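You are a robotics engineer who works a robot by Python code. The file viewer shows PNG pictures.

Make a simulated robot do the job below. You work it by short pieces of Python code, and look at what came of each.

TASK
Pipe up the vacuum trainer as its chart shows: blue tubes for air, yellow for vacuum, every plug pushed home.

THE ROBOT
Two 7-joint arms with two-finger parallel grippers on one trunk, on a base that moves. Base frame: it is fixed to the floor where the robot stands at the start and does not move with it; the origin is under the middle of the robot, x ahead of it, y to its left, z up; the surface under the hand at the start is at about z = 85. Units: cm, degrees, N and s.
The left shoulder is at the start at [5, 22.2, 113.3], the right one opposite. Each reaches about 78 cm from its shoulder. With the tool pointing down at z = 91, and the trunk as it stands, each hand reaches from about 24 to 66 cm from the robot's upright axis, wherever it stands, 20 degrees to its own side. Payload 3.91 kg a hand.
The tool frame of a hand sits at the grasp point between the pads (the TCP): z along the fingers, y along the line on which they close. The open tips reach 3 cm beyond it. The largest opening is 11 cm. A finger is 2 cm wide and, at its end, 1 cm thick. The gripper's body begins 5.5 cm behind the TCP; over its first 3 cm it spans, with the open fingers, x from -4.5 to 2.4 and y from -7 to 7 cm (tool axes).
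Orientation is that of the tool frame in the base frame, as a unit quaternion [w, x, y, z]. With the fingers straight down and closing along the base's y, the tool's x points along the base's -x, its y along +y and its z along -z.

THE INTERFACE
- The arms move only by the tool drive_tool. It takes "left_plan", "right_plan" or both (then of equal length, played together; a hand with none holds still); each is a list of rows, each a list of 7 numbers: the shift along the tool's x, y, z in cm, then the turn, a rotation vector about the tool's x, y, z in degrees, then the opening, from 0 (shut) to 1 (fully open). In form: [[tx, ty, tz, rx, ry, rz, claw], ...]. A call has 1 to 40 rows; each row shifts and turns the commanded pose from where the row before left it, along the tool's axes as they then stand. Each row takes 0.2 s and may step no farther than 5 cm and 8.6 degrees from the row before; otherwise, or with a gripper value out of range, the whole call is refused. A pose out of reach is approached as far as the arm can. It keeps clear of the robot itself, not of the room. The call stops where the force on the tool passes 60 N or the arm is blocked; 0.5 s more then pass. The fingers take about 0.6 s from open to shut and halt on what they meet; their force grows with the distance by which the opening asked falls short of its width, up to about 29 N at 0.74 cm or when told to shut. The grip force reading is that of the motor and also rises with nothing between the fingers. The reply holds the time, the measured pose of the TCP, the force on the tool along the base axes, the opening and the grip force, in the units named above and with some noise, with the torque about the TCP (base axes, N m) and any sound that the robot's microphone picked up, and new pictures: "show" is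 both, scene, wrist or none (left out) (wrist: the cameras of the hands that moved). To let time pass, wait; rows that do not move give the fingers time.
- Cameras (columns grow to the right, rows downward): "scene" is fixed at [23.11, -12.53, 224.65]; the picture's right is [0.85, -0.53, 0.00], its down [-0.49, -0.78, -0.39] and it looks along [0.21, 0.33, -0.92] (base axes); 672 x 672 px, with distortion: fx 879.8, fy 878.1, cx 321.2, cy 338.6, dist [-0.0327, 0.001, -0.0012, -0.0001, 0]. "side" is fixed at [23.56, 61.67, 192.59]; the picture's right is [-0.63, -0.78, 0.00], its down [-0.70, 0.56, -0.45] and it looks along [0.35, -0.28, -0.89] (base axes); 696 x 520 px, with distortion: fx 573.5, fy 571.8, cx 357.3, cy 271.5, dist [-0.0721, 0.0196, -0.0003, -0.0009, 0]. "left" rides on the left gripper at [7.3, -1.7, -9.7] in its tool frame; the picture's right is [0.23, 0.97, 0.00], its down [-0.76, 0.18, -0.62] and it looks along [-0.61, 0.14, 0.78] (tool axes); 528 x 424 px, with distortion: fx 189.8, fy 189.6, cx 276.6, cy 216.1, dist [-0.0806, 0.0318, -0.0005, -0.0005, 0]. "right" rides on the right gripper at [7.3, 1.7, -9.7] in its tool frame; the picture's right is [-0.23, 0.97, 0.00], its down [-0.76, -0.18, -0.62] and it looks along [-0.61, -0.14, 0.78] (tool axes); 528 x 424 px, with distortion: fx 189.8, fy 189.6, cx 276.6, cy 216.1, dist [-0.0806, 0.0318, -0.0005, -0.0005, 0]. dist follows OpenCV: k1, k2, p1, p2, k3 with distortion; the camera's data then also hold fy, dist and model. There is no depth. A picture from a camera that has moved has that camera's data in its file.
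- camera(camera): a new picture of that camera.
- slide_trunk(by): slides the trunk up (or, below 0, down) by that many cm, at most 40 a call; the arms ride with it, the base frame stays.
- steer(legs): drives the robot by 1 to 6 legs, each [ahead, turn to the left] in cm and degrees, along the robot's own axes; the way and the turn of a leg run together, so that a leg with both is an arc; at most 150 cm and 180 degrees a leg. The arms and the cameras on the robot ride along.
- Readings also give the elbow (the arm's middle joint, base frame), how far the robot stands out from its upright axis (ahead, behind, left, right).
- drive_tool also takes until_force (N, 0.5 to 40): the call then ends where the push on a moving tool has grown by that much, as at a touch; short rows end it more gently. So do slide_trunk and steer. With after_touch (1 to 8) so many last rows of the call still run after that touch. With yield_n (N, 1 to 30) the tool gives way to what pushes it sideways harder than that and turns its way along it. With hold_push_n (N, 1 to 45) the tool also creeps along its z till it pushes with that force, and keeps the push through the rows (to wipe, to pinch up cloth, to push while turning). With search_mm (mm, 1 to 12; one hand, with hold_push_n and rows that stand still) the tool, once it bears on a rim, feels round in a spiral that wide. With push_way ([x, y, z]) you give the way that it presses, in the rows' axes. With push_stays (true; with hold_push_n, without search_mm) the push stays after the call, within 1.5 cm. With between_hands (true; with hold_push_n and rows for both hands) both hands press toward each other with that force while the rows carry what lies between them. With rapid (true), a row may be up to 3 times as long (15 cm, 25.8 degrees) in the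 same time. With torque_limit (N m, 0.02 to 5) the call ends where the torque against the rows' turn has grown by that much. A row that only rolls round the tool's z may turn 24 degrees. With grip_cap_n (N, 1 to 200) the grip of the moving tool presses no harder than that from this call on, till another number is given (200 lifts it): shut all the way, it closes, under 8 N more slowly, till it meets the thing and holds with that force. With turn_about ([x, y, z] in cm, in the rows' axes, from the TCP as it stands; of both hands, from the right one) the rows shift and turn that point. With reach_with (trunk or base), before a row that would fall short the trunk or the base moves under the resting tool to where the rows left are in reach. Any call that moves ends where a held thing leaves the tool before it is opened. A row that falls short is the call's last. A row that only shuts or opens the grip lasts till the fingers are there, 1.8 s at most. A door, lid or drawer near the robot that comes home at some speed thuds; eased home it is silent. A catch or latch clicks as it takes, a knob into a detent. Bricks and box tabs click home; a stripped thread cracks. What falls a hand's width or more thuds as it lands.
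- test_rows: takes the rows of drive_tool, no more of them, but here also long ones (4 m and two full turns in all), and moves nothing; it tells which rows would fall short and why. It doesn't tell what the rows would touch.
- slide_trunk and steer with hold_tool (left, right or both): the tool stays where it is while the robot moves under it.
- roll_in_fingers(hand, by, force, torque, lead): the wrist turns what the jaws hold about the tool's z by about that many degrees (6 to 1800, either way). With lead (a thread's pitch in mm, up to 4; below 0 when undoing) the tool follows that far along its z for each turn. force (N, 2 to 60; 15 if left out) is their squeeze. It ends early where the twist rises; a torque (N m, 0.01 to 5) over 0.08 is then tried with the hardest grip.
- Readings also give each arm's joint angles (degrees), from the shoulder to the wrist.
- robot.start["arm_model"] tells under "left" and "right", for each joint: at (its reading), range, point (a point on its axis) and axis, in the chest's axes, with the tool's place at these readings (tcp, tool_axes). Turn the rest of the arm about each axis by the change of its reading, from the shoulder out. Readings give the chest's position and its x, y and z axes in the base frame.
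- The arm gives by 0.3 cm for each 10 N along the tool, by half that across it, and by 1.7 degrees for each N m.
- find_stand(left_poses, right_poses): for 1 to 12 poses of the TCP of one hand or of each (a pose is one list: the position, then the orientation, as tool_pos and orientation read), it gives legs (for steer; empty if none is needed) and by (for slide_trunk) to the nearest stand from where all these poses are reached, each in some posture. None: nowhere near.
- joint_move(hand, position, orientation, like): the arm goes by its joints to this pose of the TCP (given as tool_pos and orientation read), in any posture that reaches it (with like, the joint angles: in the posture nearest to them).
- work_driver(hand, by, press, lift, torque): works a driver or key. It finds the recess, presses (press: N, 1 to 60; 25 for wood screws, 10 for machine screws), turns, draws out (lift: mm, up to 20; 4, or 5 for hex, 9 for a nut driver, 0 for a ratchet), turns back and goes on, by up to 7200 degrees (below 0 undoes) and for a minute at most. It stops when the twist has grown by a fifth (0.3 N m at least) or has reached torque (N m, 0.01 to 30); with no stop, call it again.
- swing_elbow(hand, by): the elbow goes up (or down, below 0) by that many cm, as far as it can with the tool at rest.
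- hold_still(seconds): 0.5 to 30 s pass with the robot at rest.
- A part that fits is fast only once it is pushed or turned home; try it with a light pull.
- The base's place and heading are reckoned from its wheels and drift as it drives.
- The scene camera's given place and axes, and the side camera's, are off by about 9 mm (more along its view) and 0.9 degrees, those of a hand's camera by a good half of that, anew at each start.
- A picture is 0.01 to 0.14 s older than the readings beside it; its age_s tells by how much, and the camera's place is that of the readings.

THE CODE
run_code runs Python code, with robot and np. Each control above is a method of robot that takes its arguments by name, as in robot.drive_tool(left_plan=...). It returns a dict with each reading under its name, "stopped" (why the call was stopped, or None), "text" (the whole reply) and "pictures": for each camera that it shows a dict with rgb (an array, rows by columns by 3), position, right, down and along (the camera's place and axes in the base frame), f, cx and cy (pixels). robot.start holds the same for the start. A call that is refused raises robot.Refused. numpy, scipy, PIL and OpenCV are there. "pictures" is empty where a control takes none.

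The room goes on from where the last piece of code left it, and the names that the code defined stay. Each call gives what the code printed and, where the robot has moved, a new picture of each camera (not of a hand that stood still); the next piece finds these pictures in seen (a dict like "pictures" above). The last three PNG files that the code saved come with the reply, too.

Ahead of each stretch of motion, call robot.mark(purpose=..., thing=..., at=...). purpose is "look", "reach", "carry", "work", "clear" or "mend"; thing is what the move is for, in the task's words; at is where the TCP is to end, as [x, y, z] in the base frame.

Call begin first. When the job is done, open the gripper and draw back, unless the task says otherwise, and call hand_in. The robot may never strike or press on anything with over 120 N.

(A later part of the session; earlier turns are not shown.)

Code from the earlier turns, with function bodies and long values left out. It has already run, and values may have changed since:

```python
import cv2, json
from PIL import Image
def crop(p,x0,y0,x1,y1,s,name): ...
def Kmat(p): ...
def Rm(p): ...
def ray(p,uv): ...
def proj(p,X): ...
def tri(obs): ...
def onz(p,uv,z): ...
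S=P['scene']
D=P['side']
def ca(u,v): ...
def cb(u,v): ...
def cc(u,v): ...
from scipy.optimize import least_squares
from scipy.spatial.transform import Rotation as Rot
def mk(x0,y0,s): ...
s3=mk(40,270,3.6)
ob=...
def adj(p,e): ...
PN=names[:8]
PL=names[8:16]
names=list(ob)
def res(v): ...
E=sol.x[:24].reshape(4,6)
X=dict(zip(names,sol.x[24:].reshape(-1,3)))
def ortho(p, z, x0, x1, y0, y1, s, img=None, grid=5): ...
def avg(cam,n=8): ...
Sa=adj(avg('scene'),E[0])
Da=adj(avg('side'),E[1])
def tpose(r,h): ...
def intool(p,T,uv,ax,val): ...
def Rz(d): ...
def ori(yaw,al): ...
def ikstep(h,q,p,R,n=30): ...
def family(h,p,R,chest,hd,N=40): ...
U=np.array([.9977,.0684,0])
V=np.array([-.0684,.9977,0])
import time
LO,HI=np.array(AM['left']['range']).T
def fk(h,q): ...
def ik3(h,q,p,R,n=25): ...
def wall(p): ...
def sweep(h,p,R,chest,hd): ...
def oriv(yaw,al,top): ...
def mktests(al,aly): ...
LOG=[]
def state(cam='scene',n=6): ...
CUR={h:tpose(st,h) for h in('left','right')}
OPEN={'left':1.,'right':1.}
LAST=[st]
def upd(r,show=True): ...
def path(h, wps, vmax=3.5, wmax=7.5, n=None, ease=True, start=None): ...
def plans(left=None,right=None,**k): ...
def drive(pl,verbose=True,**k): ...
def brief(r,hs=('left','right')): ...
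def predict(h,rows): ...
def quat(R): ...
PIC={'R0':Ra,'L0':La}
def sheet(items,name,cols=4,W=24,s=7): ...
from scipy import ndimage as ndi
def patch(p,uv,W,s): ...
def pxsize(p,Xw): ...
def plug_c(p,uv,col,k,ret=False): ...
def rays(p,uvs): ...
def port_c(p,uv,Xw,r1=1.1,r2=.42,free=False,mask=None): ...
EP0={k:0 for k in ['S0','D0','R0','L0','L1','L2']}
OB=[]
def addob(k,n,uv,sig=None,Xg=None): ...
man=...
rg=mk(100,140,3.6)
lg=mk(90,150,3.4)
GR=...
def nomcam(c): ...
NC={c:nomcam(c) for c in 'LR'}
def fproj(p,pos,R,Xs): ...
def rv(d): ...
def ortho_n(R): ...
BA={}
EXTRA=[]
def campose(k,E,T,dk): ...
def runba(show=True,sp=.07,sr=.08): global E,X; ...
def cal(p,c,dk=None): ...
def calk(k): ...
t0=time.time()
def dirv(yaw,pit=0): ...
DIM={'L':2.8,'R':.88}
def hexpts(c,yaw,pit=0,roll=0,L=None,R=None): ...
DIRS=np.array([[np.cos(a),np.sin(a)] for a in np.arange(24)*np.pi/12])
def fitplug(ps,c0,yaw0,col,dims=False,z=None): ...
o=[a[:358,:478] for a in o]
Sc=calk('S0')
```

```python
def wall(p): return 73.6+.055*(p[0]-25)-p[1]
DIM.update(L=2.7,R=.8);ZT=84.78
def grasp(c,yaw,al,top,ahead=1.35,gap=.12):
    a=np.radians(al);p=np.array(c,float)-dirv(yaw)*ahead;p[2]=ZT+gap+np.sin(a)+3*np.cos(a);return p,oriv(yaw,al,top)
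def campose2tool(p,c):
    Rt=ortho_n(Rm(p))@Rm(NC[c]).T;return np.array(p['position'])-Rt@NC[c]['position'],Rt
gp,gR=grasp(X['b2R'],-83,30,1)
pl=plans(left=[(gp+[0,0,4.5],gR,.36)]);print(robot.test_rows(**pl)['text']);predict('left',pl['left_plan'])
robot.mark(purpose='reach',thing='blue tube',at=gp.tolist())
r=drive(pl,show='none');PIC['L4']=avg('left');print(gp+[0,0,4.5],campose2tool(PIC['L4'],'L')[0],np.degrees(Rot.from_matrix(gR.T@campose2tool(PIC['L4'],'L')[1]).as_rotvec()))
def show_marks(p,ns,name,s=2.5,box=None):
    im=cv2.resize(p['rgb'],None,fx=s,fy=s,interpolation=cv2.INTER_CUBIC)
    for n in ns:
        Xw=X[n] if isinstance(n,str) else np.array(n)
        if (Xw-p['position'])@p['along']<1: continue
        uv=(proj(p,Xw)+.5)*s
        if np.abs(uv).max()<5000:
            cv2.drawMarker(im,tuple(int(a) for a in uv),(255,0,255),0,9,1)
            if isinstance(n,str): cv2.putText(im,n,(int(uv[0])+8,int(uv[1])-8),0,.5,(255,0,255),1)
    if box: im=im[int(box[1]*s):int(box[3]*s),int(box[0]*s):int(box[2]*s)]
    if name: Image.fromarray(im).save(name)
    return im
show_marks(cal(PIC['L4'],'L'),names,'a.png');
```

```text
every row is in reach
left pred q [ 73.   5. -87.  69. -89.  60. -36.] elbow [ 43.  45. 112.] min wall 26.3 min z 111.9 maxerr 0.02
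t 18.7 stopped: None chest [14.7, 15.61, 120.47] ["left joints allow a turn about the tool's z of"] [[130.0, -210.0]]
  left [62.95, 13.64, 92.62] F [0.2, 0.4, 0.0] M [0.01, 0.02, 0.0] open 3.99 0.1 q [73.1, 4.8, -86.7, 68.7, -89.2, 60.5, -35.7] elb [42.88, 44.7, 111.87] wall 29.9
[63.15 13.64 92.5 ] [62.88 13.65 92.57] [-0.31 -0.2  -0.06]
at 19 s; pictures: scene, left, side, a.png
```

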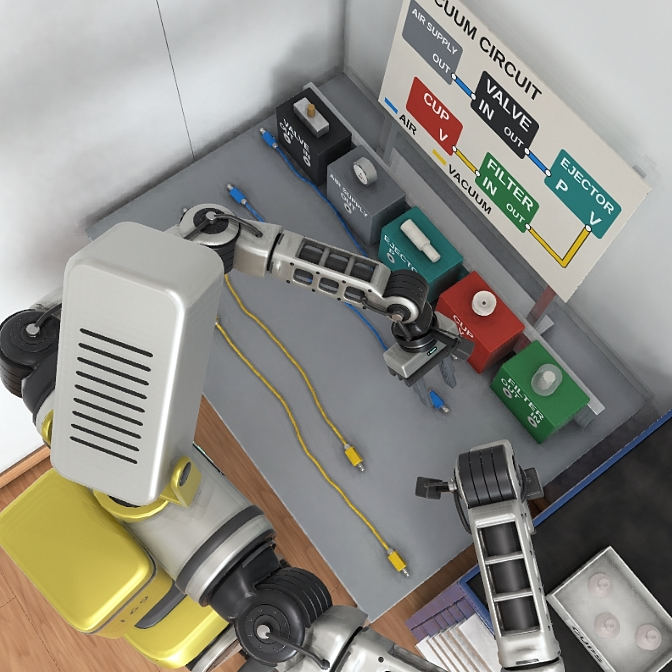

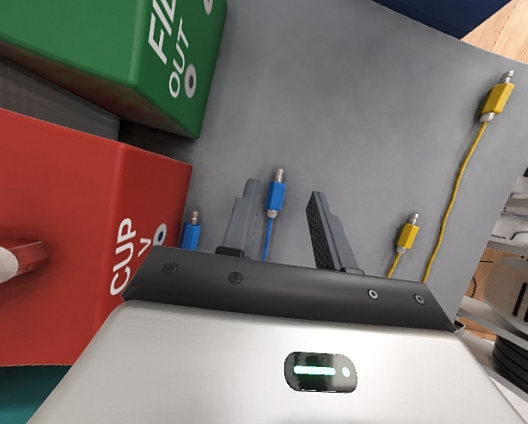

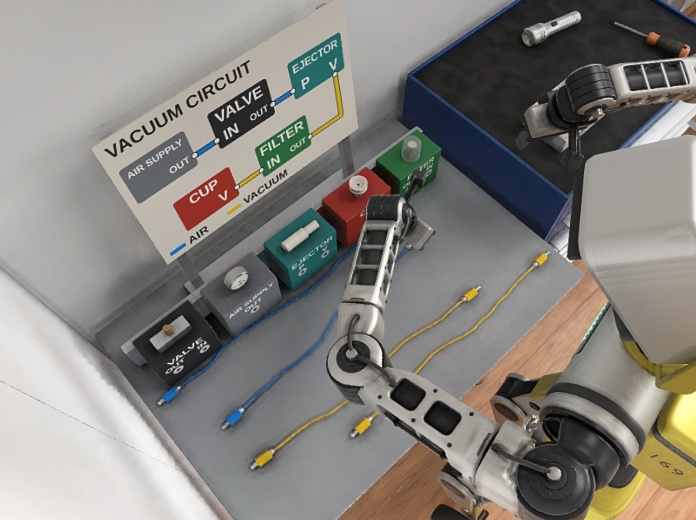

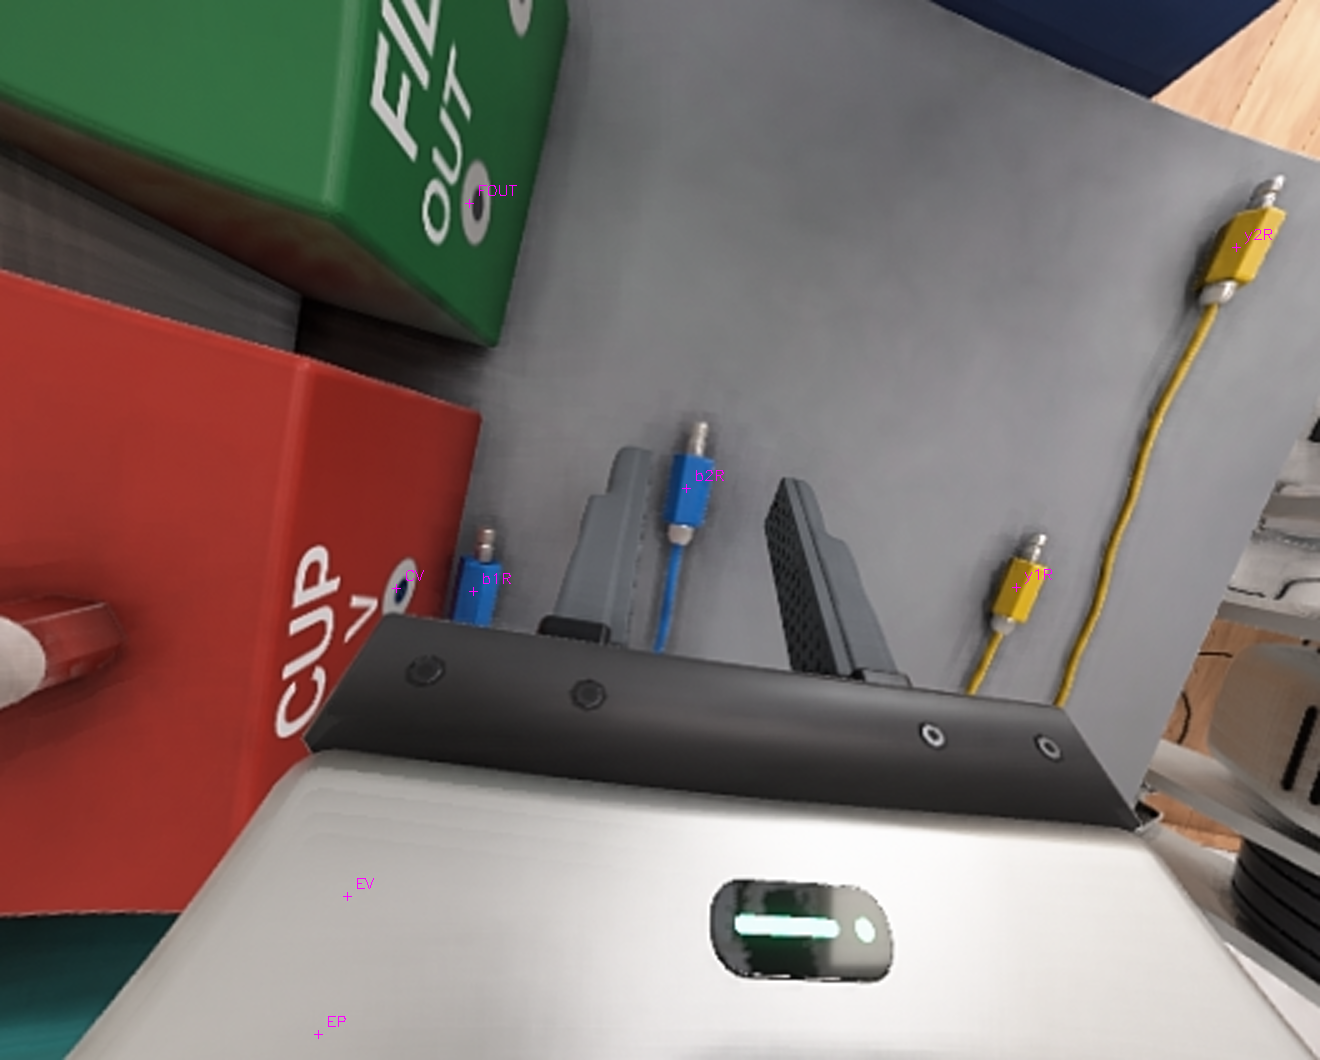

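```python
def addauto(k,ns):
    p=cal(PIC[k],k[0])
    for n in ns: print(k,n,*addob(k,n,proj(p,X[n])),end='; ')
    print()
addauto('L4',['FOUT','b2R','y1R','y2R']);runba()
def sync(h,p=None):
    p=p or robot.camera(camera=h)['pictures'][h];T=campose2tool(p,h[0].upper());d=T[1].T@(np.array(LAST[0][h+'_tool_pos'])-T[0]);LOG.append((h,d));CUR[h]=T;return T
print(fitplug([calk('L4')],X['b2R'],-83,'b',True))
```

```text
L4 FOUT [2.72 0.66] 24.1; L4 b2R [0.61 0.98] 0; L4 y1R [0.5  1.02] 0; L4 y2R [1.44 0.28] 0; 
cost 29 n 136 T [ 0.2  -0.37 -0.63] g [ 2.5   4.51  2.47 -6.34  2.4   5.42 -5.47 -7.33  5.4 ] yaw 3.07
[[ 0.54  0.76  0.87 -1.23  0.35  0.6 ]
 [ 0.11  0.11  0.81 -0.33  0.39  0.05]
 [ 0.09 -0.1  -0.6  -0.06 -0.39 -0.38]
 [-0.45 -0.53 -0.57 -0.   -0.4   0.21]]
sd [[0.04 0.08 0.13 0.14 0.11 0.09]
 [0.04 0.08 0.13 0.13 0.1  0.09]]
CV [71.75 18.18 89.51] [0.08 0.08 0.14]
EP [70.78 36.21 89.51] [0.1  0.1  0.14]
EV [71.1  30.21 89.51] [0.09 0.09 0.14]
FIN [72.71  0.13 89.51] [0.08 0.08 0.14]
FOUT [72.39  6.14 89.51] [0.07 0.08 0.14]
SOUT [70.13 48.24 89.51] [0.12 0.12 0.14]
VIN [69.49 60.26 89.51] [0.14 0.14 0.14]
VOUT [69.16 66.27 89.51] [0.15 0.15 0.14]
b1L [67.67 70.29 85.6 ] [0.17 0.17 0.15]
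b1R [70.35 18.97 85.62] [0.09 0.09 0.15]
b2L [56.43 63.32 85.6 ] [0.15 0.16 0.15]
b2R [63.27 12.34 85.58] [0.07 0.08 0.15]
y1L [46.97 63.38 85.6 ] [0.16 0.16 0.15]
y1R [46.7  11.97 85.58] [0.08 0.09 0.15]
y2L [40.19 45.93 85.6 ] [0.13 0.13 0.15]
y2R [42.97 -5.47 85.65] [0.09 0.1  0.14]
D0 rms 0.09  []
L0 rms 0.06 [-0.01  0.01 -0.   -0.    0.01  0.01] []
L1 rms 0.12 [-0.01  0.03 -0.01  0.02  0.01 -0.01] []
L2 rms 0.14 [ 0.01 -0.07  0.05 -0.03 -0.03  0.  ] []
L3 rms 0.10 [-0.06  0.02 -0.01  0.02  0.04 -0.02] []
L4 rms 0.24 [ 0.06 -0.01  0.01  0.01 -0.04  0.02] []
R0 rms 0.06 [ 0.    0.05 -0.02  0.01  0.01  0.02] []
R3 rms 0.03 [-0.   -0.01 -0.   -0.01  0.   -0.01] []
S0 rms 0.09  []
(array([ 63.3 ,  12.39, -82.61,   2.71,   0.77,   0.12]), np.float64(0.2575770855609799))
at 19 s; pictures: none, as the robot has not moved
```

```python
def lin(h,segs,op=None,start=None):
    # segs: list of (target pos, n rows[, opening]) straight, orientation kept
    p,R=start or CUR[h];rows=[];o=OPEN[h] if op is None else op
    for sg in segs:
        t=np.array(sg[0],float);n=sg[1];o=sg[2] if len(sg)>2 else o
        for i in range(n): rows.append([float(x) for x in np.r_[R.T@(t-p)/n,0,0,0,o]])
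        p=t
    return rows
sync('left',PIC['L4']);ZT=84.85
gp,gR=grasp([63.29,12.37,0],-82.7,30,1,gap=0)
rows=path('left',[(gp+[0,0,.7],gR,.36)],vmax=.6,ease=False)
rows+=lin('left',[(gp+[0,0,-.5],10)],start=(gp+[0,0,.7],gR))
r=drive({'left_plan':rows},until_force=2.5,show='none');print(r['text'][:300]);PIC['L5']=avg('left');print(gp,sync('left',PIC['L5'])[0])
show_marks(cal(PIC['L5'],'L'),names,'a.png',5,(180,120,380,290));
```

```text
t 22.2 stopped: stopped in row 14 (left hand): the force on the tool changed by as much as was asked; the commanded pose now lies on the row's line, as far along as the tool got chest [14.69, 15.6, 120.46] ["left joints allow a turn about the tool's z of", 'stopped in row 14 (left hand)'] [[130.0, -210.0], "the force on the tool changed by as much as was asked; the commanded pose now lies on the row's line, as far along as the tool got"]
  left [63.4, 13.62, 88.07] F [0.4, -0.3, -0.2] M [0.01, 0.01, -0.01] open 4.03 0.3 q [68.6, 2.9, -88.1, 63.0, -90.4, 56.6, -40.2] elb [42.34, 43.38, 109.47] wall 31.2
t: 22.2
left_tool_pos: [63.4, 13.62, 88.07]
left_orientation: [0.172, 0.724, -0.638, 0.196]
left_contact_force: [0.4, -0.3, -0.2]
left_moment: [0.01, 0.01, -0.01]
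left_opening: 4.03
left_grip_force: 0.3
left_joint angles: [68.6, 2.9, -88.1, 63.0, -90.4, 56.6, -40.2]
left_elbow: [42.34, 43.38, 109.47
[63.12 13.71 87.95] [63.36 13.68 88.04]
at 22 s; pictures: scene, left, side, a.png
```

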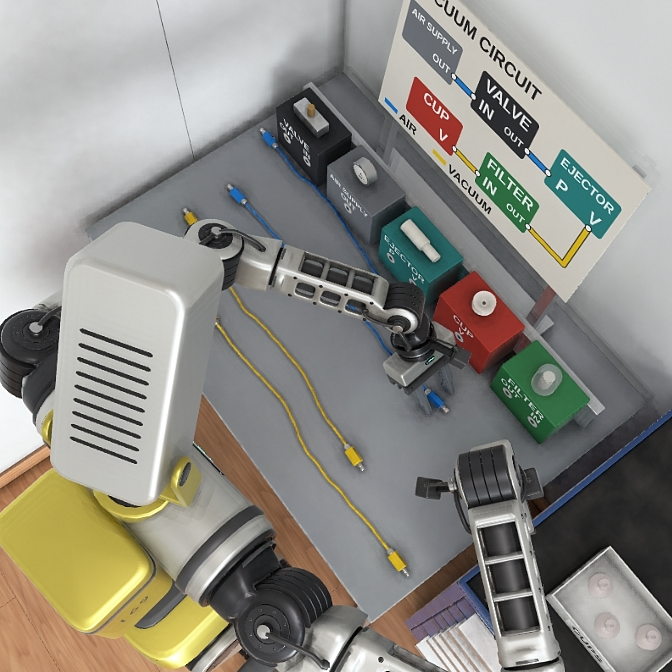

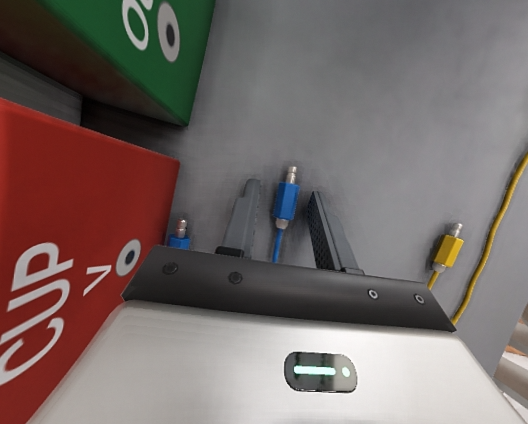

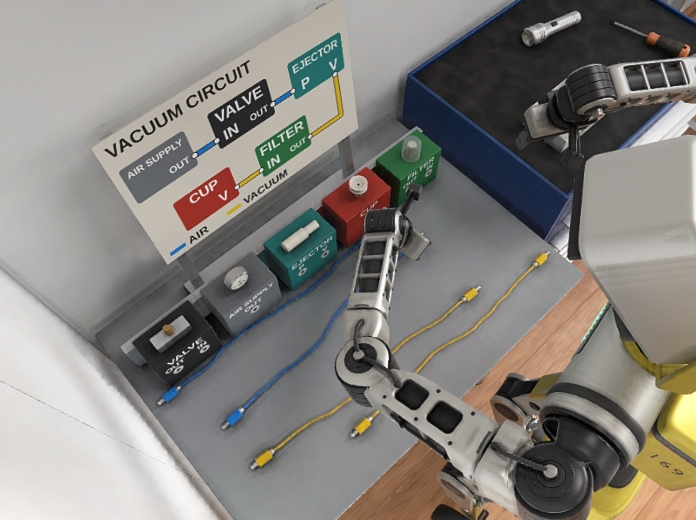

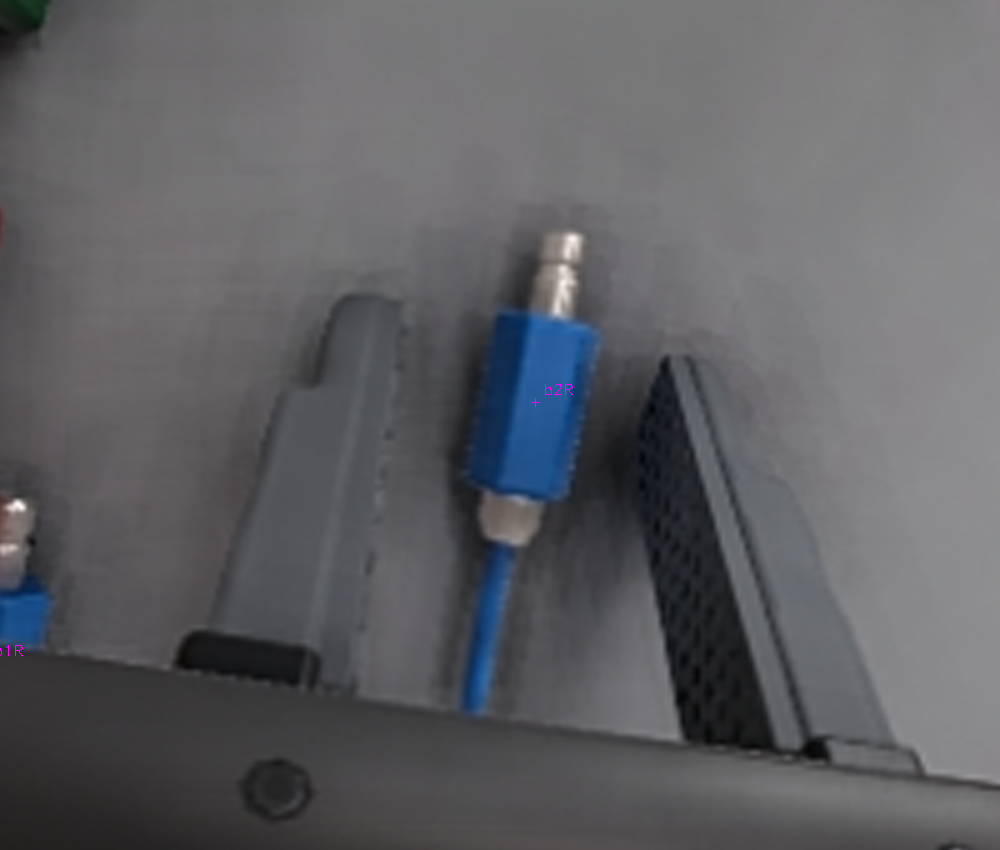

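```python
addauto('L5',['FOUT','CV','b2R','y1R'])
EXTRA.append(lambda E_,Xd:[(np.mean([Xd[n][2] for n in PL])-(84.9+.77))/.1])
runba(False);print(X['b2R'],X['SOUT'],E[3],fitplug([calk('L5')],X['b2R'],-83,'b',True))
ZT=84.9;gp,gR=grasp(X['b2R'],-82.7,30,1,gap=.12)
rows=lin('left',[(gp,1,.3),(gp,1,.0),(gp,2,0)])
r=drive({'left_plan':rows},show='none');PIC['L6']=avg('left');print(gp,sync('left',PIC['L6'])[0])
show_marks(cal(PIC['L6'],'L'),names,'a.png',5,(180,120,380,290));
```

```text
L5 FOUT [ 0.32 -0.21] 12.1; L5 CV [-0.08  1.02] 14.1; L5 b2R [-0.64  0.57] 0; L5 y1R [-0.02  0.41] 0; 
[63.29 12.38 85.62] [70.11 48.25 89.6 ] [-0.46 -0.53 -0.62 -0.05 -0.38  0.2 ] (array([ 63.31,  12.4 , -82.02,   2.7 ,   0.78,   0.16]), np.float64(0.35808928344503194))
t 23.3 stopped: None chest [14.7, 15.61, 120.47] ['left_mean force', 'right_mean force', "left joints allow a turn about the tool's z of"] [[0.07, 0.31, 0.08], [-0.2, -0.32, 0.03], [130.0, -210.0]]
  left [63.14, 13.75, 88.14] F [-0.3, -0.4, 0.4] M [-0.02, 0.01, -0.02] open 1.54 28.9 q [68.7, 3.5, -88.3, 64.3, -90.7, 56.5, -39.4] elb [41.94, 43.86, 109.52] wall 30.7
[63.12 13.72 88.12] [63.05 13.75 88.21]
at 23 s; pictures: scene, left, side, a.png
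```

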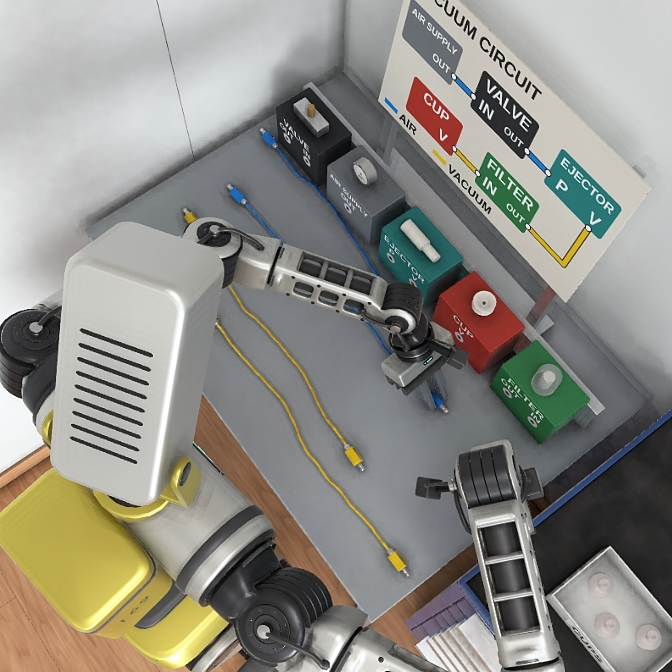

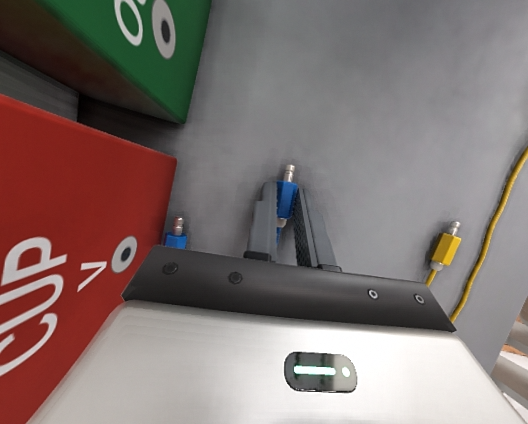

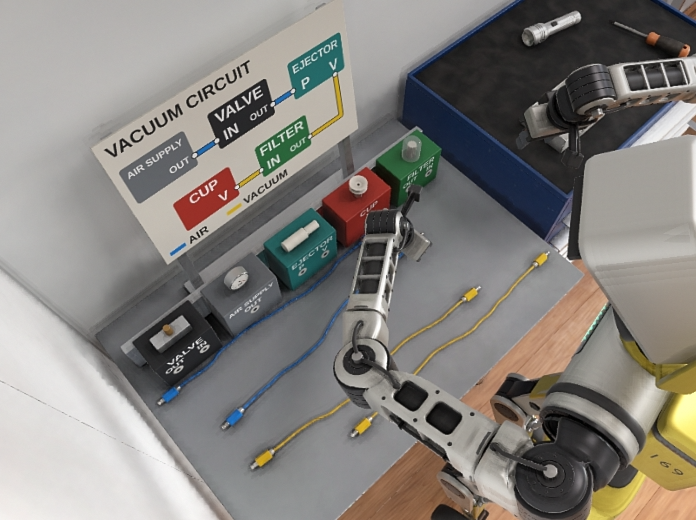

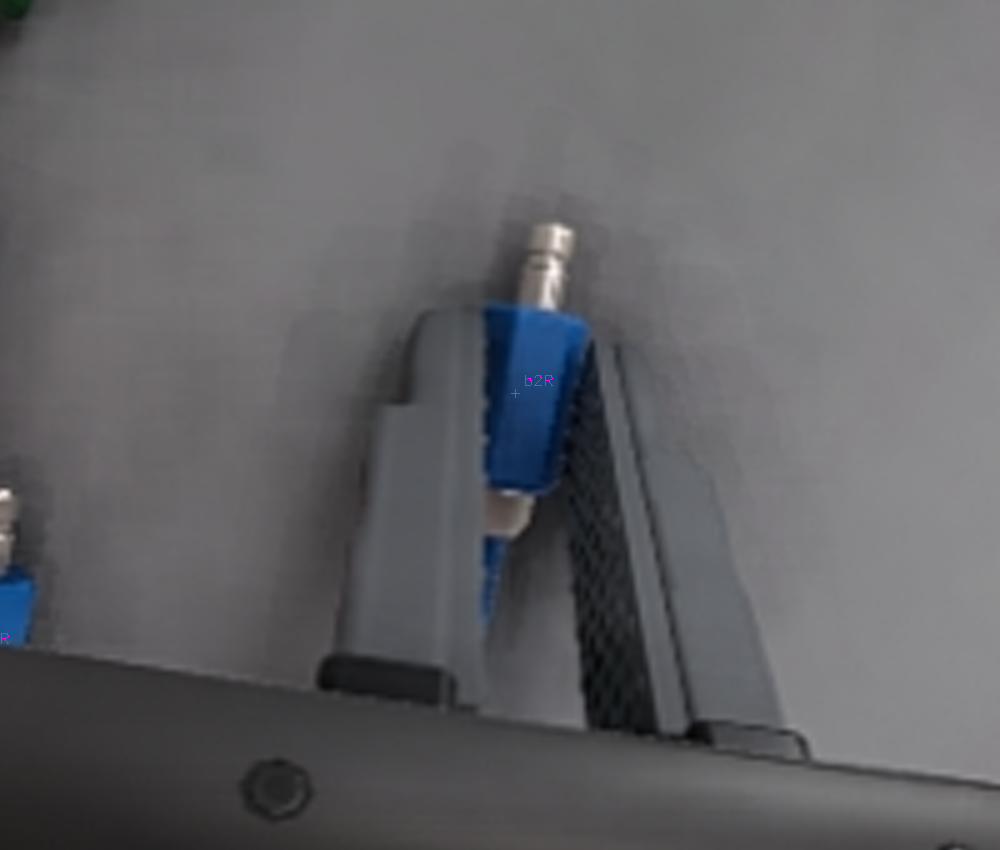

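```python
p6=cal(PIC['L6'],'L');T=CUR['left']
tip=onz(p6,(289.7,164.3),85.66+.38)-[0,0,.38];print('tip',tip,'in tool',T[1].T@(tip-T[0]),'len from centre',(tip-X['b2R'])@dirv(-82.7))
print('front edge',onz(p6,(180+535/5-.5,120+308/5-.5),85.66+.75))
HELD={}
def hold(h,c,yaw):
    T=CUR[h];ct=T[1].T@(np.array(c)-T[0]);ct[1]=0;d=T[1].T@dirv(yaw);d[1]=0;d/=np.linalg.norm(d);HELD[h]=(ct,d);print('held',ct,d,np.degrees(np.arctan2(d[2],abs(d[0]))))
hold('left',[63.2,12.38,85.66],-82.7)
def atport(h,n,back,dz=0,dv=0):
    # pose with plug centre 'back' cm before the face
    ct,d=HELD[h];y=np.array([0,1.,0]);sg=np.sign(d[0]);Rt=np.c_[d,y,np.cross(d,y)];Rw=np.c_[U,-sg*V,np.cross(U,-sg*V)];R=Rw@Rt.T
    return X[n]-U*back+[0,0,dz]+V*dv-R@ct,R
pp,pR_=atport('left','SOUT',6.8,.3);print(pp,np.degrees(Rot.from_matrix(pR_.T@oriv(3,30,1)).as_rotvec()))
pl=plans(left=[([62.3,15.5,93],oriv(-80,30,1),0),([56,26,101],oriv(-58,30,1),0),([50,39,103],oriv(-25,30,1),0),([54,46.5,97],oriv(-2,30,1),0),(pp,pR_,0)],vmax=3)
print(len(pl['left_plan']),robot.test_rows(**pl)['text']);predict('left',pl['left_plan'])
```

```text
tip [63.67  9.73 85.66] in tool [ 2.23 -0.09  4.25] len from centre 2.6698523648684294
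front edge [63.55 11.05 86.41]
held [-0.09  0.    2.9 ] [0.86 0.   0.5 ] 30.20772036028078
[61.95 47.81 92.45] [-0.03 -0.21  0.05]
21 every row is in reach
left pred q [  73.   52.  -89.  102. -127.   59.   51.] elbow [ 29.  64. 115.] min wall 6.3 min z 110.2 maxerr 0.02
at 23 s; pictures: scene, side
```

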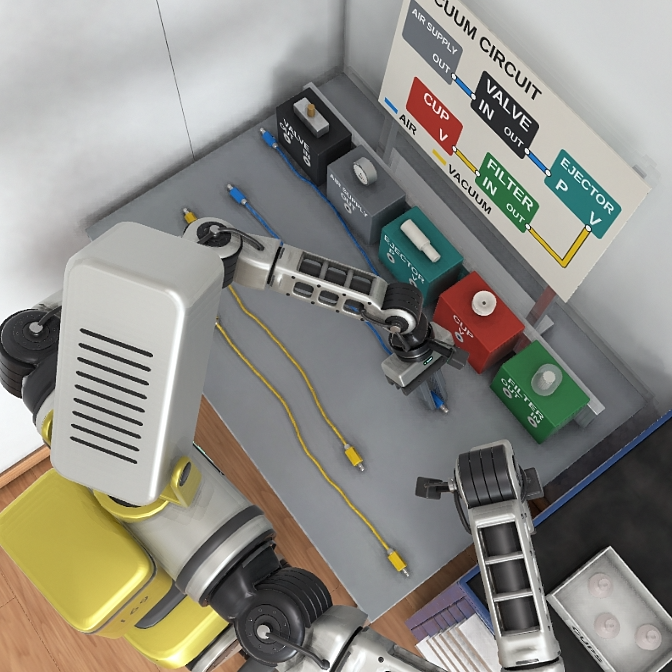

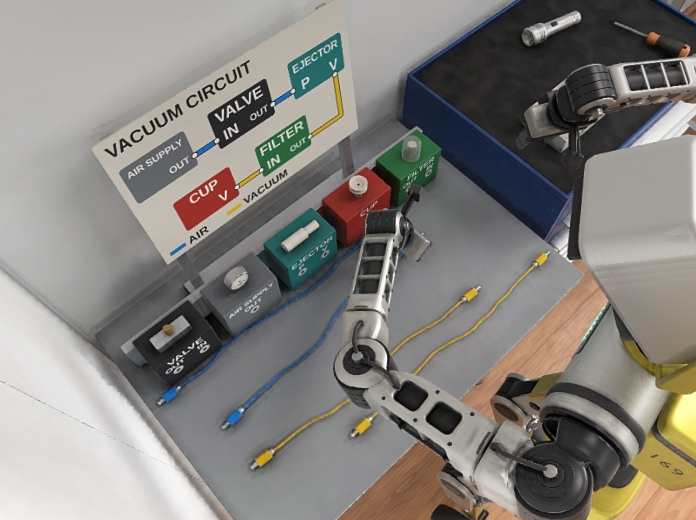

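```python
ch=np.array(LAST[0]['chest position']);hd=11.65
for n,p,R in [('now',*CUR['left']),('mid',[54,45,97],oriv(-8,30,1)),('SOUTpre',pp,pR_),('b2L',*grasp(X['b2L'],94,30,1)),('VIN',*atport('left','VIN',6)),('VOUTpre',*atport('left','VOUT',7)),('y1L',*grasp(X['y1L'],90,25,0))]:
    print(n)
    for a in sweep('left',p,R,ch,hd): print('   ',round(a[0]),a[1].round(),a[2].round(),'wall %.1f'%wall(a[2]))
```

```text
now
    8 [  38.  -15.  -30.   65. -146.   89.  -57.] [36. 34. 99.] wall 40.3
    16 [  45.   -7.  -45.   65. -131.   82.  -49.] [ 37.  38. 101.] wall 36.3
    22 [  52.   -1.  -60.   65. -117.   74.  -43.] [ 39.  41. 103.] wall 33.3
    26 [  61.    3.  -75.   65. -103.   65.  -40.] [ 41.  43. 106.] wall 31.3
    27 [ 70.   4. -90.  65. -89.  55. -39.] [ 42.  44. 110.] wall 30.5
    26 [  79.    3. -105.   65.  -74.   46.  -41.] [ 44.  44. 114.] wall 30.9
    22 [  87.   -1. -120.   65.  -55.   38.  -47.] [ 45.  42. 118.] wall 32.4
    12 [  95.   -7. -135.   65.  -29.   31.  -60.] [ 45.  40. 121.] wall 35.2
mid
    21 [  28.   46.  -30.  123. -134.   88.   26.] [ 22.  61. 102.] wall 12.4
    21 [  39.   55.  -45.  123. -129.   79.   34.] [ 23.  64. 107.] wall 9.4
    21 [  51.   60.  -60.  123. -126.   72.   40.] [ 23.  66. 111.] wall 8.0
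    21 [  64.   63.  -75.  123. -125.   67.   44.] [ 24.  66. 114.] wall 7.3
    21 [  77.   63.  -90.  123. -123.   62.   48.] [ 24.  67. 117.] wall 7.0
    21 [  90.   63. -105.  123. -122.   57.   51.] [ 25.  67. 120.] wall 7.1
    21 [ 103.   60. -120.  123. -121.   51.   56.] [ 26.  66. 123.] wall 7.6
    12 [ 115.   55. -135.  123. -121.   44.   62.] [ 27.  65. 127.] wall 8.8
SOUTpre
    17 [  32.   33.  -30.  102. -147.   84.   24.] [ 27.  56. 100.] wall 17.3
    24 [  40.   42.  -45.  102. -140.   77.   33.] [ 27.  60. 104.] wall 13.6
    30 [  51.   48.  -60.  102. -134.   70.   41.] [ 28.  62. 108.] wall 11.5
    34 [  62.   51.  -75.  102. -130.   64.   46.] [ 29.  63. 111.] wall 10.4
    37 [  73.   52.  -90.  102. -127.   59.   52.] [ 29.  64. 115.] wall 10.0
    40 [  85.   51. -105.  102. -124.   52.   57.] [ 31.  64. 118.] wall 10.1
    27 [  96.   48. -120.  102. -121.   46.   63.] [ 32.  63. 122.] wall 10.9
    12 [ 106.   42. -135.  102. -119.   37.   70.] [ 33.  61. 125.] wall 12.7
b2L
    -5 [  36.   30.  -30.   81. -169.  106.   96.] [ 29.  56. 100.] wall 18.1
    8 [  43.   38.  -45.   81. -156.  103.  105.] [ 29.  59. 104.] wall 15.1
    16 [  51.   43.  -60.   81. -145.   99.  112.] [ 30.  61. 107.] wall 13.2
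    20 [  61.   45.  -75.   81. -136.   95.  118.] [ 30.  62. 110.] wall 12.1
    26 [  70.   46.  -90.   81. -128.   89.  123.] [ 31.  62. 113.] wall 11.7
    31 [  80.   45. -105.   81. -120.   84.  127.] [ 32.  62. 116.] wall 11.8
    27 [  89.   43. -120.   81. -112.   77.  130.] [ 34.  62. 119.] wall 12.6
    12 [  97.   38. -135.   81. -103.   69.  132.] [ 36.  60. 122.] wall 14.1
VIN
    33 [  35.   47.  -30.   89. -131.   71.   11.] [ 24.  62. 104.] wall 11.8
    40 [  43.   54.  -45.   89. -124.   64.   17.] [ 24.  64. 108.] wall 9.7
    44 [  53.   58.  -60.   89. -120.   59.   21.] [ 24.  65. 111.] wall 8.5
    48 [  63.   60.  -75.   89. -116.   53.   25.] [ 25.  66. 113.] wall 7.9
    52 [  74.   61.  -90.   89. -112.   48.   28.] [ 25.  66. 116.] wall 7.6
    42 [  85.   60. -105.   89. -108.   43.   30.] [ 26.  66. 118.] wall 7.7
    27 [  95.   58. -120.   89. -104.   37.   33.] [ 27.  66. 121.] wall 8.1
    12 [ 104.   54. -135.   89. -100.   30.   36.] [ 29.  65. 124.] wall 9.0
VOUTpre
    42 [  36.   53.  -30.   83. -122.   67.    3.] [ 23.  64. 106.] wall 9.9
    48 [  43.   59.  -45.   83. -116.   60.    7.] [ 22.  65. 109.] wall 8.4
    53 [  53.   62.  -60.   83. -111.   55.   10.] [ 23.  66. 112.] wall 7.5
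    57 [  63.   64.  -75.   83. -107.   50.   12.] [ 23.  66. 114.] wall 7.0
    57 [  74.   65.  -90.   83. -102.   45.   14.] [ 23.  67. 116.] wall 6.8
    42 [  84.   64. -105.   83.  -98.   40.   15.] [ 24.  67. 119.] wall 6.8
    27 [  95.   62. -120.   83.  -93.   35.   16.] [ 25.  66. 121.] wall 7.1
    12 [ 104.   59. -135.   83.  -86.   29.   16.] [ 26.  66. 123.] wall 7.8
y1L
    10 [  22.   51.  -30.  106. -150.  105.  -75.] [ 19.  62. 103.] wall 11.2
    16 [  31.   58.  -45.  106. -141.   99.  -67.] [ 20.  64. 107.] wall 8.9
    20 [  42.   62.  -60.  106. -135.   95.  -62.] [ 21.  66. 110.] wall 7.8
    25 [  54.   64.  -75.  106. -131.   90.  -58.] [ 22.  66. 112.] wall 7.1
    29 [  66.   65.  -90.  106. -127.   86.  -54.] [ 23.  67. 115.] wall 6.8
    33 [  78.   64. -105.  106. -124.   82.  -51.] [ 24.  67. 117.] wall 6.8
    27 [  90.   62. -120.  106. -120.   77.  -48.] [ 25.  66. 119.] wall 7.1
    12 [ 101.   58. -135.  106. -116.   71.  -45.] [ 27.  66. 122.] wall 7.9
at 23 s; pictures: none, as the robot has not moved
```

```python
Sc=calk('S0');Dc=calk('D0')
def darkline(p,pts,ax):
    g=p['rgb'].astype(float).mean(2);out=[]
    for u,v in pts:
        if ax==0: s=g[v,u-5:u+6];out.append((u-5+int(s.argmin()),v))
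        else: s=g[v-6:v+7,u];out.append((u,v-6+int(s.argmin())))
    return out
a=darkline(Sc,[(158,10),(168,55),(180,105),(191,150)],0);b=darkline(Dc,[(10,390),(50,412),(90,434),(115,448)],1);print(a,b)
def bear(p,uv): o,d=ray(p,uv);return o[:2],d[:2]/np.linalg.norm(d[:2])
for ua,ub in zip(a,b):
    (o1,d1_),(o2,d2_)=bear(Sc,ua),bear(Dc,ub);t=np.linalg.solve(np.c_[d1_,-d2_],o2-o1);w=o1+t[0]*d1_;print(w,wall(w))
def sim(h,q,legs):
    r=LAST[0];ch=np.array(r['chest position']);Rb=Rot.from_matrix(np.array(r['chest axes']).T).as_matrix();cur=CUR[h];q=np.array(q,float)
    for nm_,wps in legs:
        p,R=cur;o=[]
        for w in path(h,wps,start=cur):
            p=p+R@w[:3];R=R@Rot.from_rotvec(np.radians(w[3:6])).as_matrix();q,e=ikstep(h,q,Rb.T@(p-ch),Rb.T@R);el=Rb@fk(h,q)[2][3]+ch;o.append((wall(el),el[2],np.minimum(q-LO,HI-q).min()))
        cur=(p,R);print('   ',nm_,q.round(),el.round(),'min wall,z,margin',np.min(o,0).round(1))
w1=[([62.3,15.5,93],oriv(-80,30,1),0),([57,26,100],oriv(-60,30,1),0),([53,38,101],oriv(-30,30,1),0),([57,46,96],oriv(-4,30,1),0),(pp,pR_,0)]
g2=grasp(X['b2L'],94,30,1)
for a in sweep('left',*CUR['left'],ch,hd)[1:4]:
    print(a[1].round(),a[2].round())
    sim('left',a[1],[('carry',w1),('b2L',[([63,50,99],oriv(20,30,1),0),(g2[0]+[0,0,5],g2[1],0),(*g2,0)]),('VIN',[(g2[0]+[1,0,5],oriv(70,30,1),0),(*atport('left','VIN',6),0)]),('hook',[([62,55,100],oriv(-10,25,1),0),([63.5,37,95],ori(-87,0),0),([63.5,37,88],ori(-87,0),0)])])
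```

```text
[(159, 10), (169, 55), (181, 105), (192, 150)] [(10, 386), (50, 409), (90, 440), (115, 449)]
[54.66 76.46] -1.223712529681407
[54.65 76.7 ] -1.4684897221059288
[55.25 78.32] -3.0610710850039027
[55.2  77.99] -2.7337543874627386
[  45.   -7.  -45.   65. -131.   82.  -49.] [ 37.  38. 101.]
    carry [  26.   21.  -16.  102. -157.   90.   12.] [27. 51. 96.] min wall,z,margin [20.6 95.9  6.6]
    b2L [  38.   33.  -35.   81. -164.  106.   99.] [ 29.  57. 102.] min wall,z,margin [16.1 96.5  0. ]
    VIN [  39.   51.  -38.   89. -127.   67.   15.] [ 24.  63. 106.] min wall,z,margin [ 10.5 101.7   0.6]
    hook [  61.   19.  -67.   70. -120.   91.  -54.] [ 39.  51. 107.] min wall,z,margin [ 10.3 106.5  15.5]
[  52.   -1.  -60.   65. -117.   74.  -43.] [ 39.  41. 103.]
    carry [  36.   38.  -38.  102. -143.   80.   29.] [ 27.  59. 102.] min wall,z,margin [ 12.  101.9  17.9]
    b2L [  38.   33.  -35.   81. -164.  106.   99.] [ 29.  57. 102.] min wall,z,margin [ 15.1 101.5   0. ]
    VIN [  39.   51.  -38.   89. -127.   67.   15.] [ 24.  63. 106.] min wall,z,margin [ 10.5 101.7   0.6]
    hook [  61.   19.  -67.   70. -120.   91.  -54.] [ 39.  51. 107.] min wall,z,margin [ 10.3 106.5  15.5]
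[  61.    3.  -75.   65. -103.   65.  -40.] [ 41.  43. 106.]
    carry [  54.   49.  -64.  102. -133.   69.   42.] [ 28.  63. 109.] min wall,z,margin [  8.3 106.7  17.9]
    b2L [  50.   42.  -58.   81. -146.  100.  112.] [ 30.  60. 107.] min wall,z,margin [ 11.1 106.5   9.4]
    VIN [  54.   58.  -62.   89. -119.   58.   22.] [ 24.  65. 111.] min wall,z,margin [  8.3 106.8  15.4]
    hook [  68.   21.  -80.   70. -110.   85.  -51.] [ 39.  52. 110.] min wall,z,margin [  8.3 110.3  22.7]
at 23 s; pictures: none, as the robot has not moved
```

```python
def wall(p): return 74.8+.055*(p[0]-25)-p[1]
robot.mark(purpose='carry',thing='blue tube plug to AIR SUPPLY OUT',at=pp.tolist())
r=robot.swing_elbow(hand='left',by=-5);upd(r,False);brief(r,['left']);sync('left')
sim('left',r['left_joint angles'],[('carry',w1)])
pl=plans(left=w1,vmax=3);print(len(pl['left_plan']),robot.test_rows(**pl)['text'])
```

```text
t 24.2 stopped: None chest [14.69, 15.61, 120.48] [] []
  left [63.11, 13.74, 88.16] F [0.3, -0.1, -0.3] M [0.02, 0.01, 0.01] open 1.54 29.5 q [58.1, 1.5, -70.2, 64.3, -107.0, 67.5, -41.4] elb [40.62, 42.53, 105.19] wall 33.1
    carry [  48.   46.  -56.  102. -135.   72.   39.] [ 28.  62. 107.] min wall,z,margin [ 10.2 105.6  18. ]
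19 every row is in reach
at 24 s; pictures: scene, side
```

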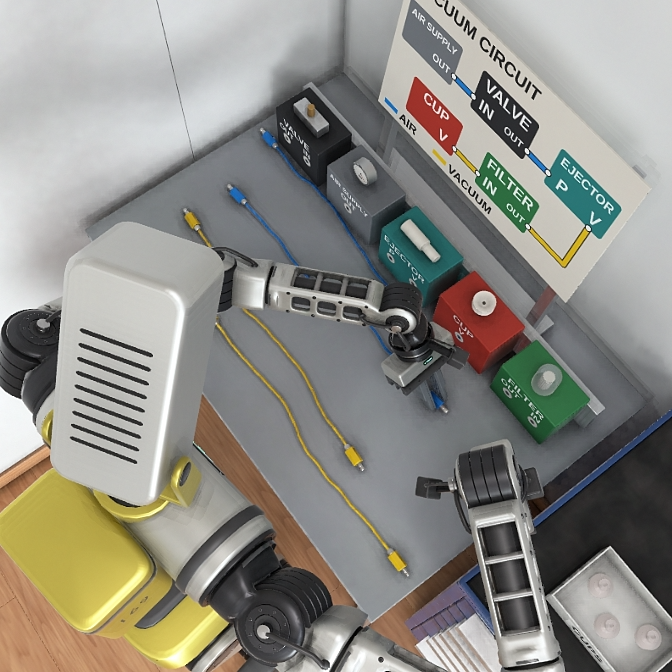

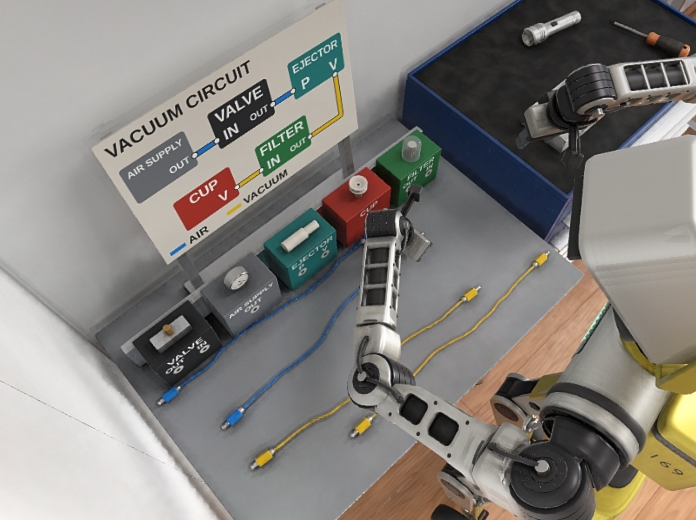

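```python
r=drive(pl,show='none');PIC['L7']=avg('left');print(pp,sync('left',PIC['L7'])[0])
show_marks(cal(PIC['L7'],'L'),names,'a.png',3,(100,0,528,290));
```

```text
t 28.3 stopped: None chest [14.67, 15.6, 120.4] ["left joints allow a turn about the tool's z of"] [[230.0, -160.0]]
  left [62.1, 47.76, 92.45] F [-0.3, -0.1, -0.6] M [-0.01, 0.0, 0.0] open 1.54 28.8 q [46.6, 45.4, -53.8, 101.5, -136.2, 73.0, 37.8] elb [27.14, 61.49, 105.64] wall 13.4
[61.95 47.81 92.45] [62.06 47.82 92.46]
at 28 s; pictures: scene, left, side, a.png
```

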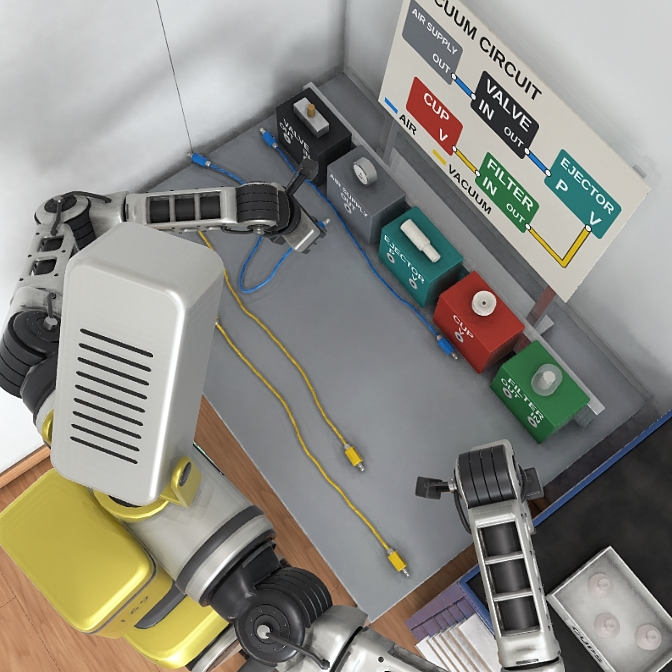

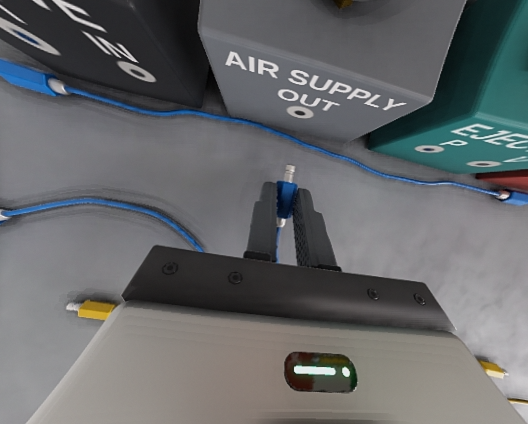

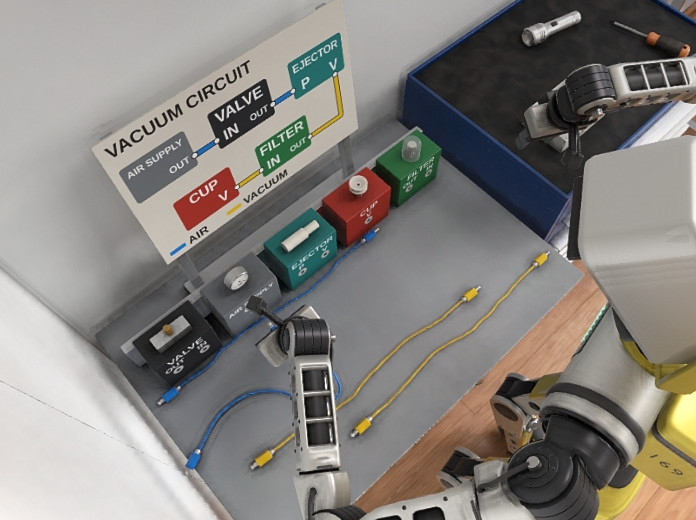

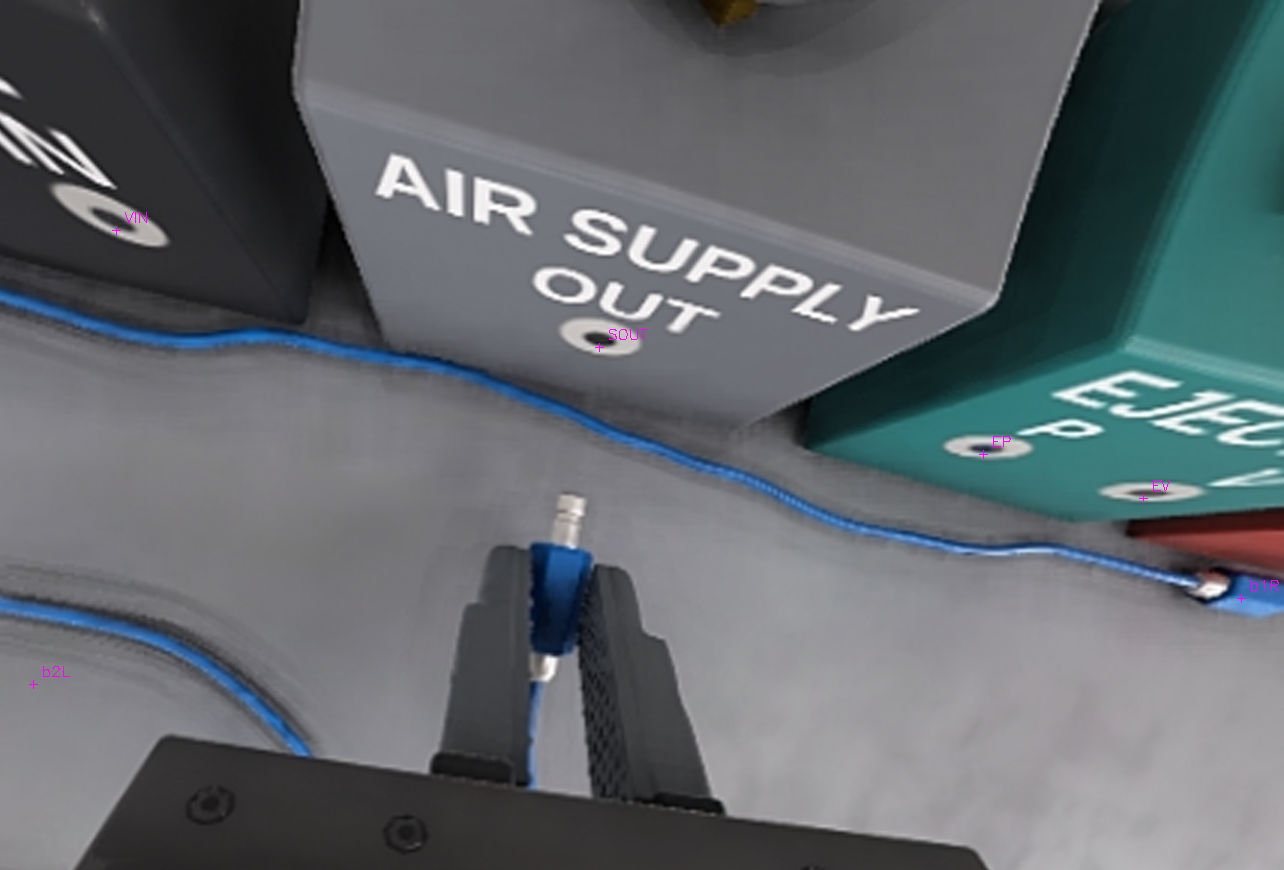

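```python
addauto('L7',['VIN','SOUT','EP','EV']);runba()
Sn=cal(avg('scene'),'S');Dn=cal(avg('side'),'D')
Image.fromarray(np.hstack([ortho(Sn,85.6,35,75,38,82,16),ortho(Dn,85.6,35,75,38,82,16)])).save('a.png')
Image.fromarray(np.hstack([show_marks(calk('L6'),[],None,8,(255,150,325,240)),show_marks(calk('L7'),[],None,8,(255,150,325,240))])).save('b.png') if 'L6' in PIC else 0
```

```text
L7 VIN [-0.96 -3.81] 14.4; L7 SOUT [ -3.27 -11.77] 48.3; L7 EP [ 0.86 -2.11] 16.3; L7 EV [266.73  84.25] 13.8; 
cost 2909 n 153 T [ 0.1  -0.16 -0.77] g [ 2.56  4.45  2.44 -6.47  2.43  5.37 -5.58 -7.43  5.36] yaw 2.84
[[ 0.38  1.05  0.57 -1.07  0.43  0.62]
 [ 0.12  0.12  0.46 -0.28  0.33  0.15]
 [ 0.06 -0.04 -0.65 -0.08 -0.31 -0.35]
 [-0.39 -0.47 -0.63 -0.05 -0.6   0.23]]
sd [[0.03 0.07 0.09 0.13 0.11 0.09]
 [0.04 0.07 0.09 0.11 0.09 0.08]]
CV [71.74 18.28 89.64] [0.06 0.06 0.09]
EP [70.84 36.4  89.63] [0.06 0.08 0.09]
EV [71.12 30.31 89.67] [0.06 0.07 0.09]
FIN [72.64  0.17 89.64] [0.07 0.07 0.09]
FOUT [72.33  6.21 89.65] [0.06 0.06 0.09]
SOUT [70.27 48.44 89.64] [0.07 0.1  0.09]
VIN [69.64 60.42 89.64] [0.08 0.12 0.09]
VOUT [69.35 66.51 89.64] [0.09 0.13 0.09]
b1L [67.89 70.55 85.65] [0.12 0.15 0.1 ]
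b1R [70.38 19.07 85.68] [0.07 0.07 0.09]
b2L [56.59 63.59 85.64] [0.1  0.13 0.1 ]
b2R [63.28 12.46 85.62] [0.06 0.06 0.09]
y1L [47.1  63.68 85.64] [0.1  0.13 0.1 ]
y1R [46.66 12.12 85.6 ] [0.07 0.06 0.09]
y2L [40.25 46.19 85.64] [0.08 0.1  0.09]
y2R [42.88 -5.33 85.65] [0.08 0.08 0.09]
D0 rms 0.16  []
L0 rms 0.16 [-0.01  0.08 -0.02  0.08  0.02  0.06] []
L1 rms 0.12 [-0.    0.02 -0.01  0.02  0.01 -0.  ] []
L2 rms 0.18 [ 0.02 -0.13  0.04 -0.05 -0.04  0.01] []
L3 rms 0.14 [-0.08  0.05  0.03  0.03  0.07 -0.05] []
L4 rms 0.19 [ 0.05  0.02  0.05  0.01 -0.02 -0.05] []
L5 rms 0.15 [ 0.03  0.01  0.01  0.01  0.03 -0.02] []
L7 rms 97.55 [ 0.01 -0.11 -0.07  0.5   0.01  0.18] [('SOUT', [2.1, 8.0]), ('EV', [-262.2, -85.5])]
R0 rms 0.09 [-0.    0.03  0.    0.01 -0.01 -0.01] []
R3 rms 0.08 [-0.02  0.01 -0.    0.01  0.01  0.01] []
S0 rms 0.15  []
at 28 s; pictures: a.png, b.png
```

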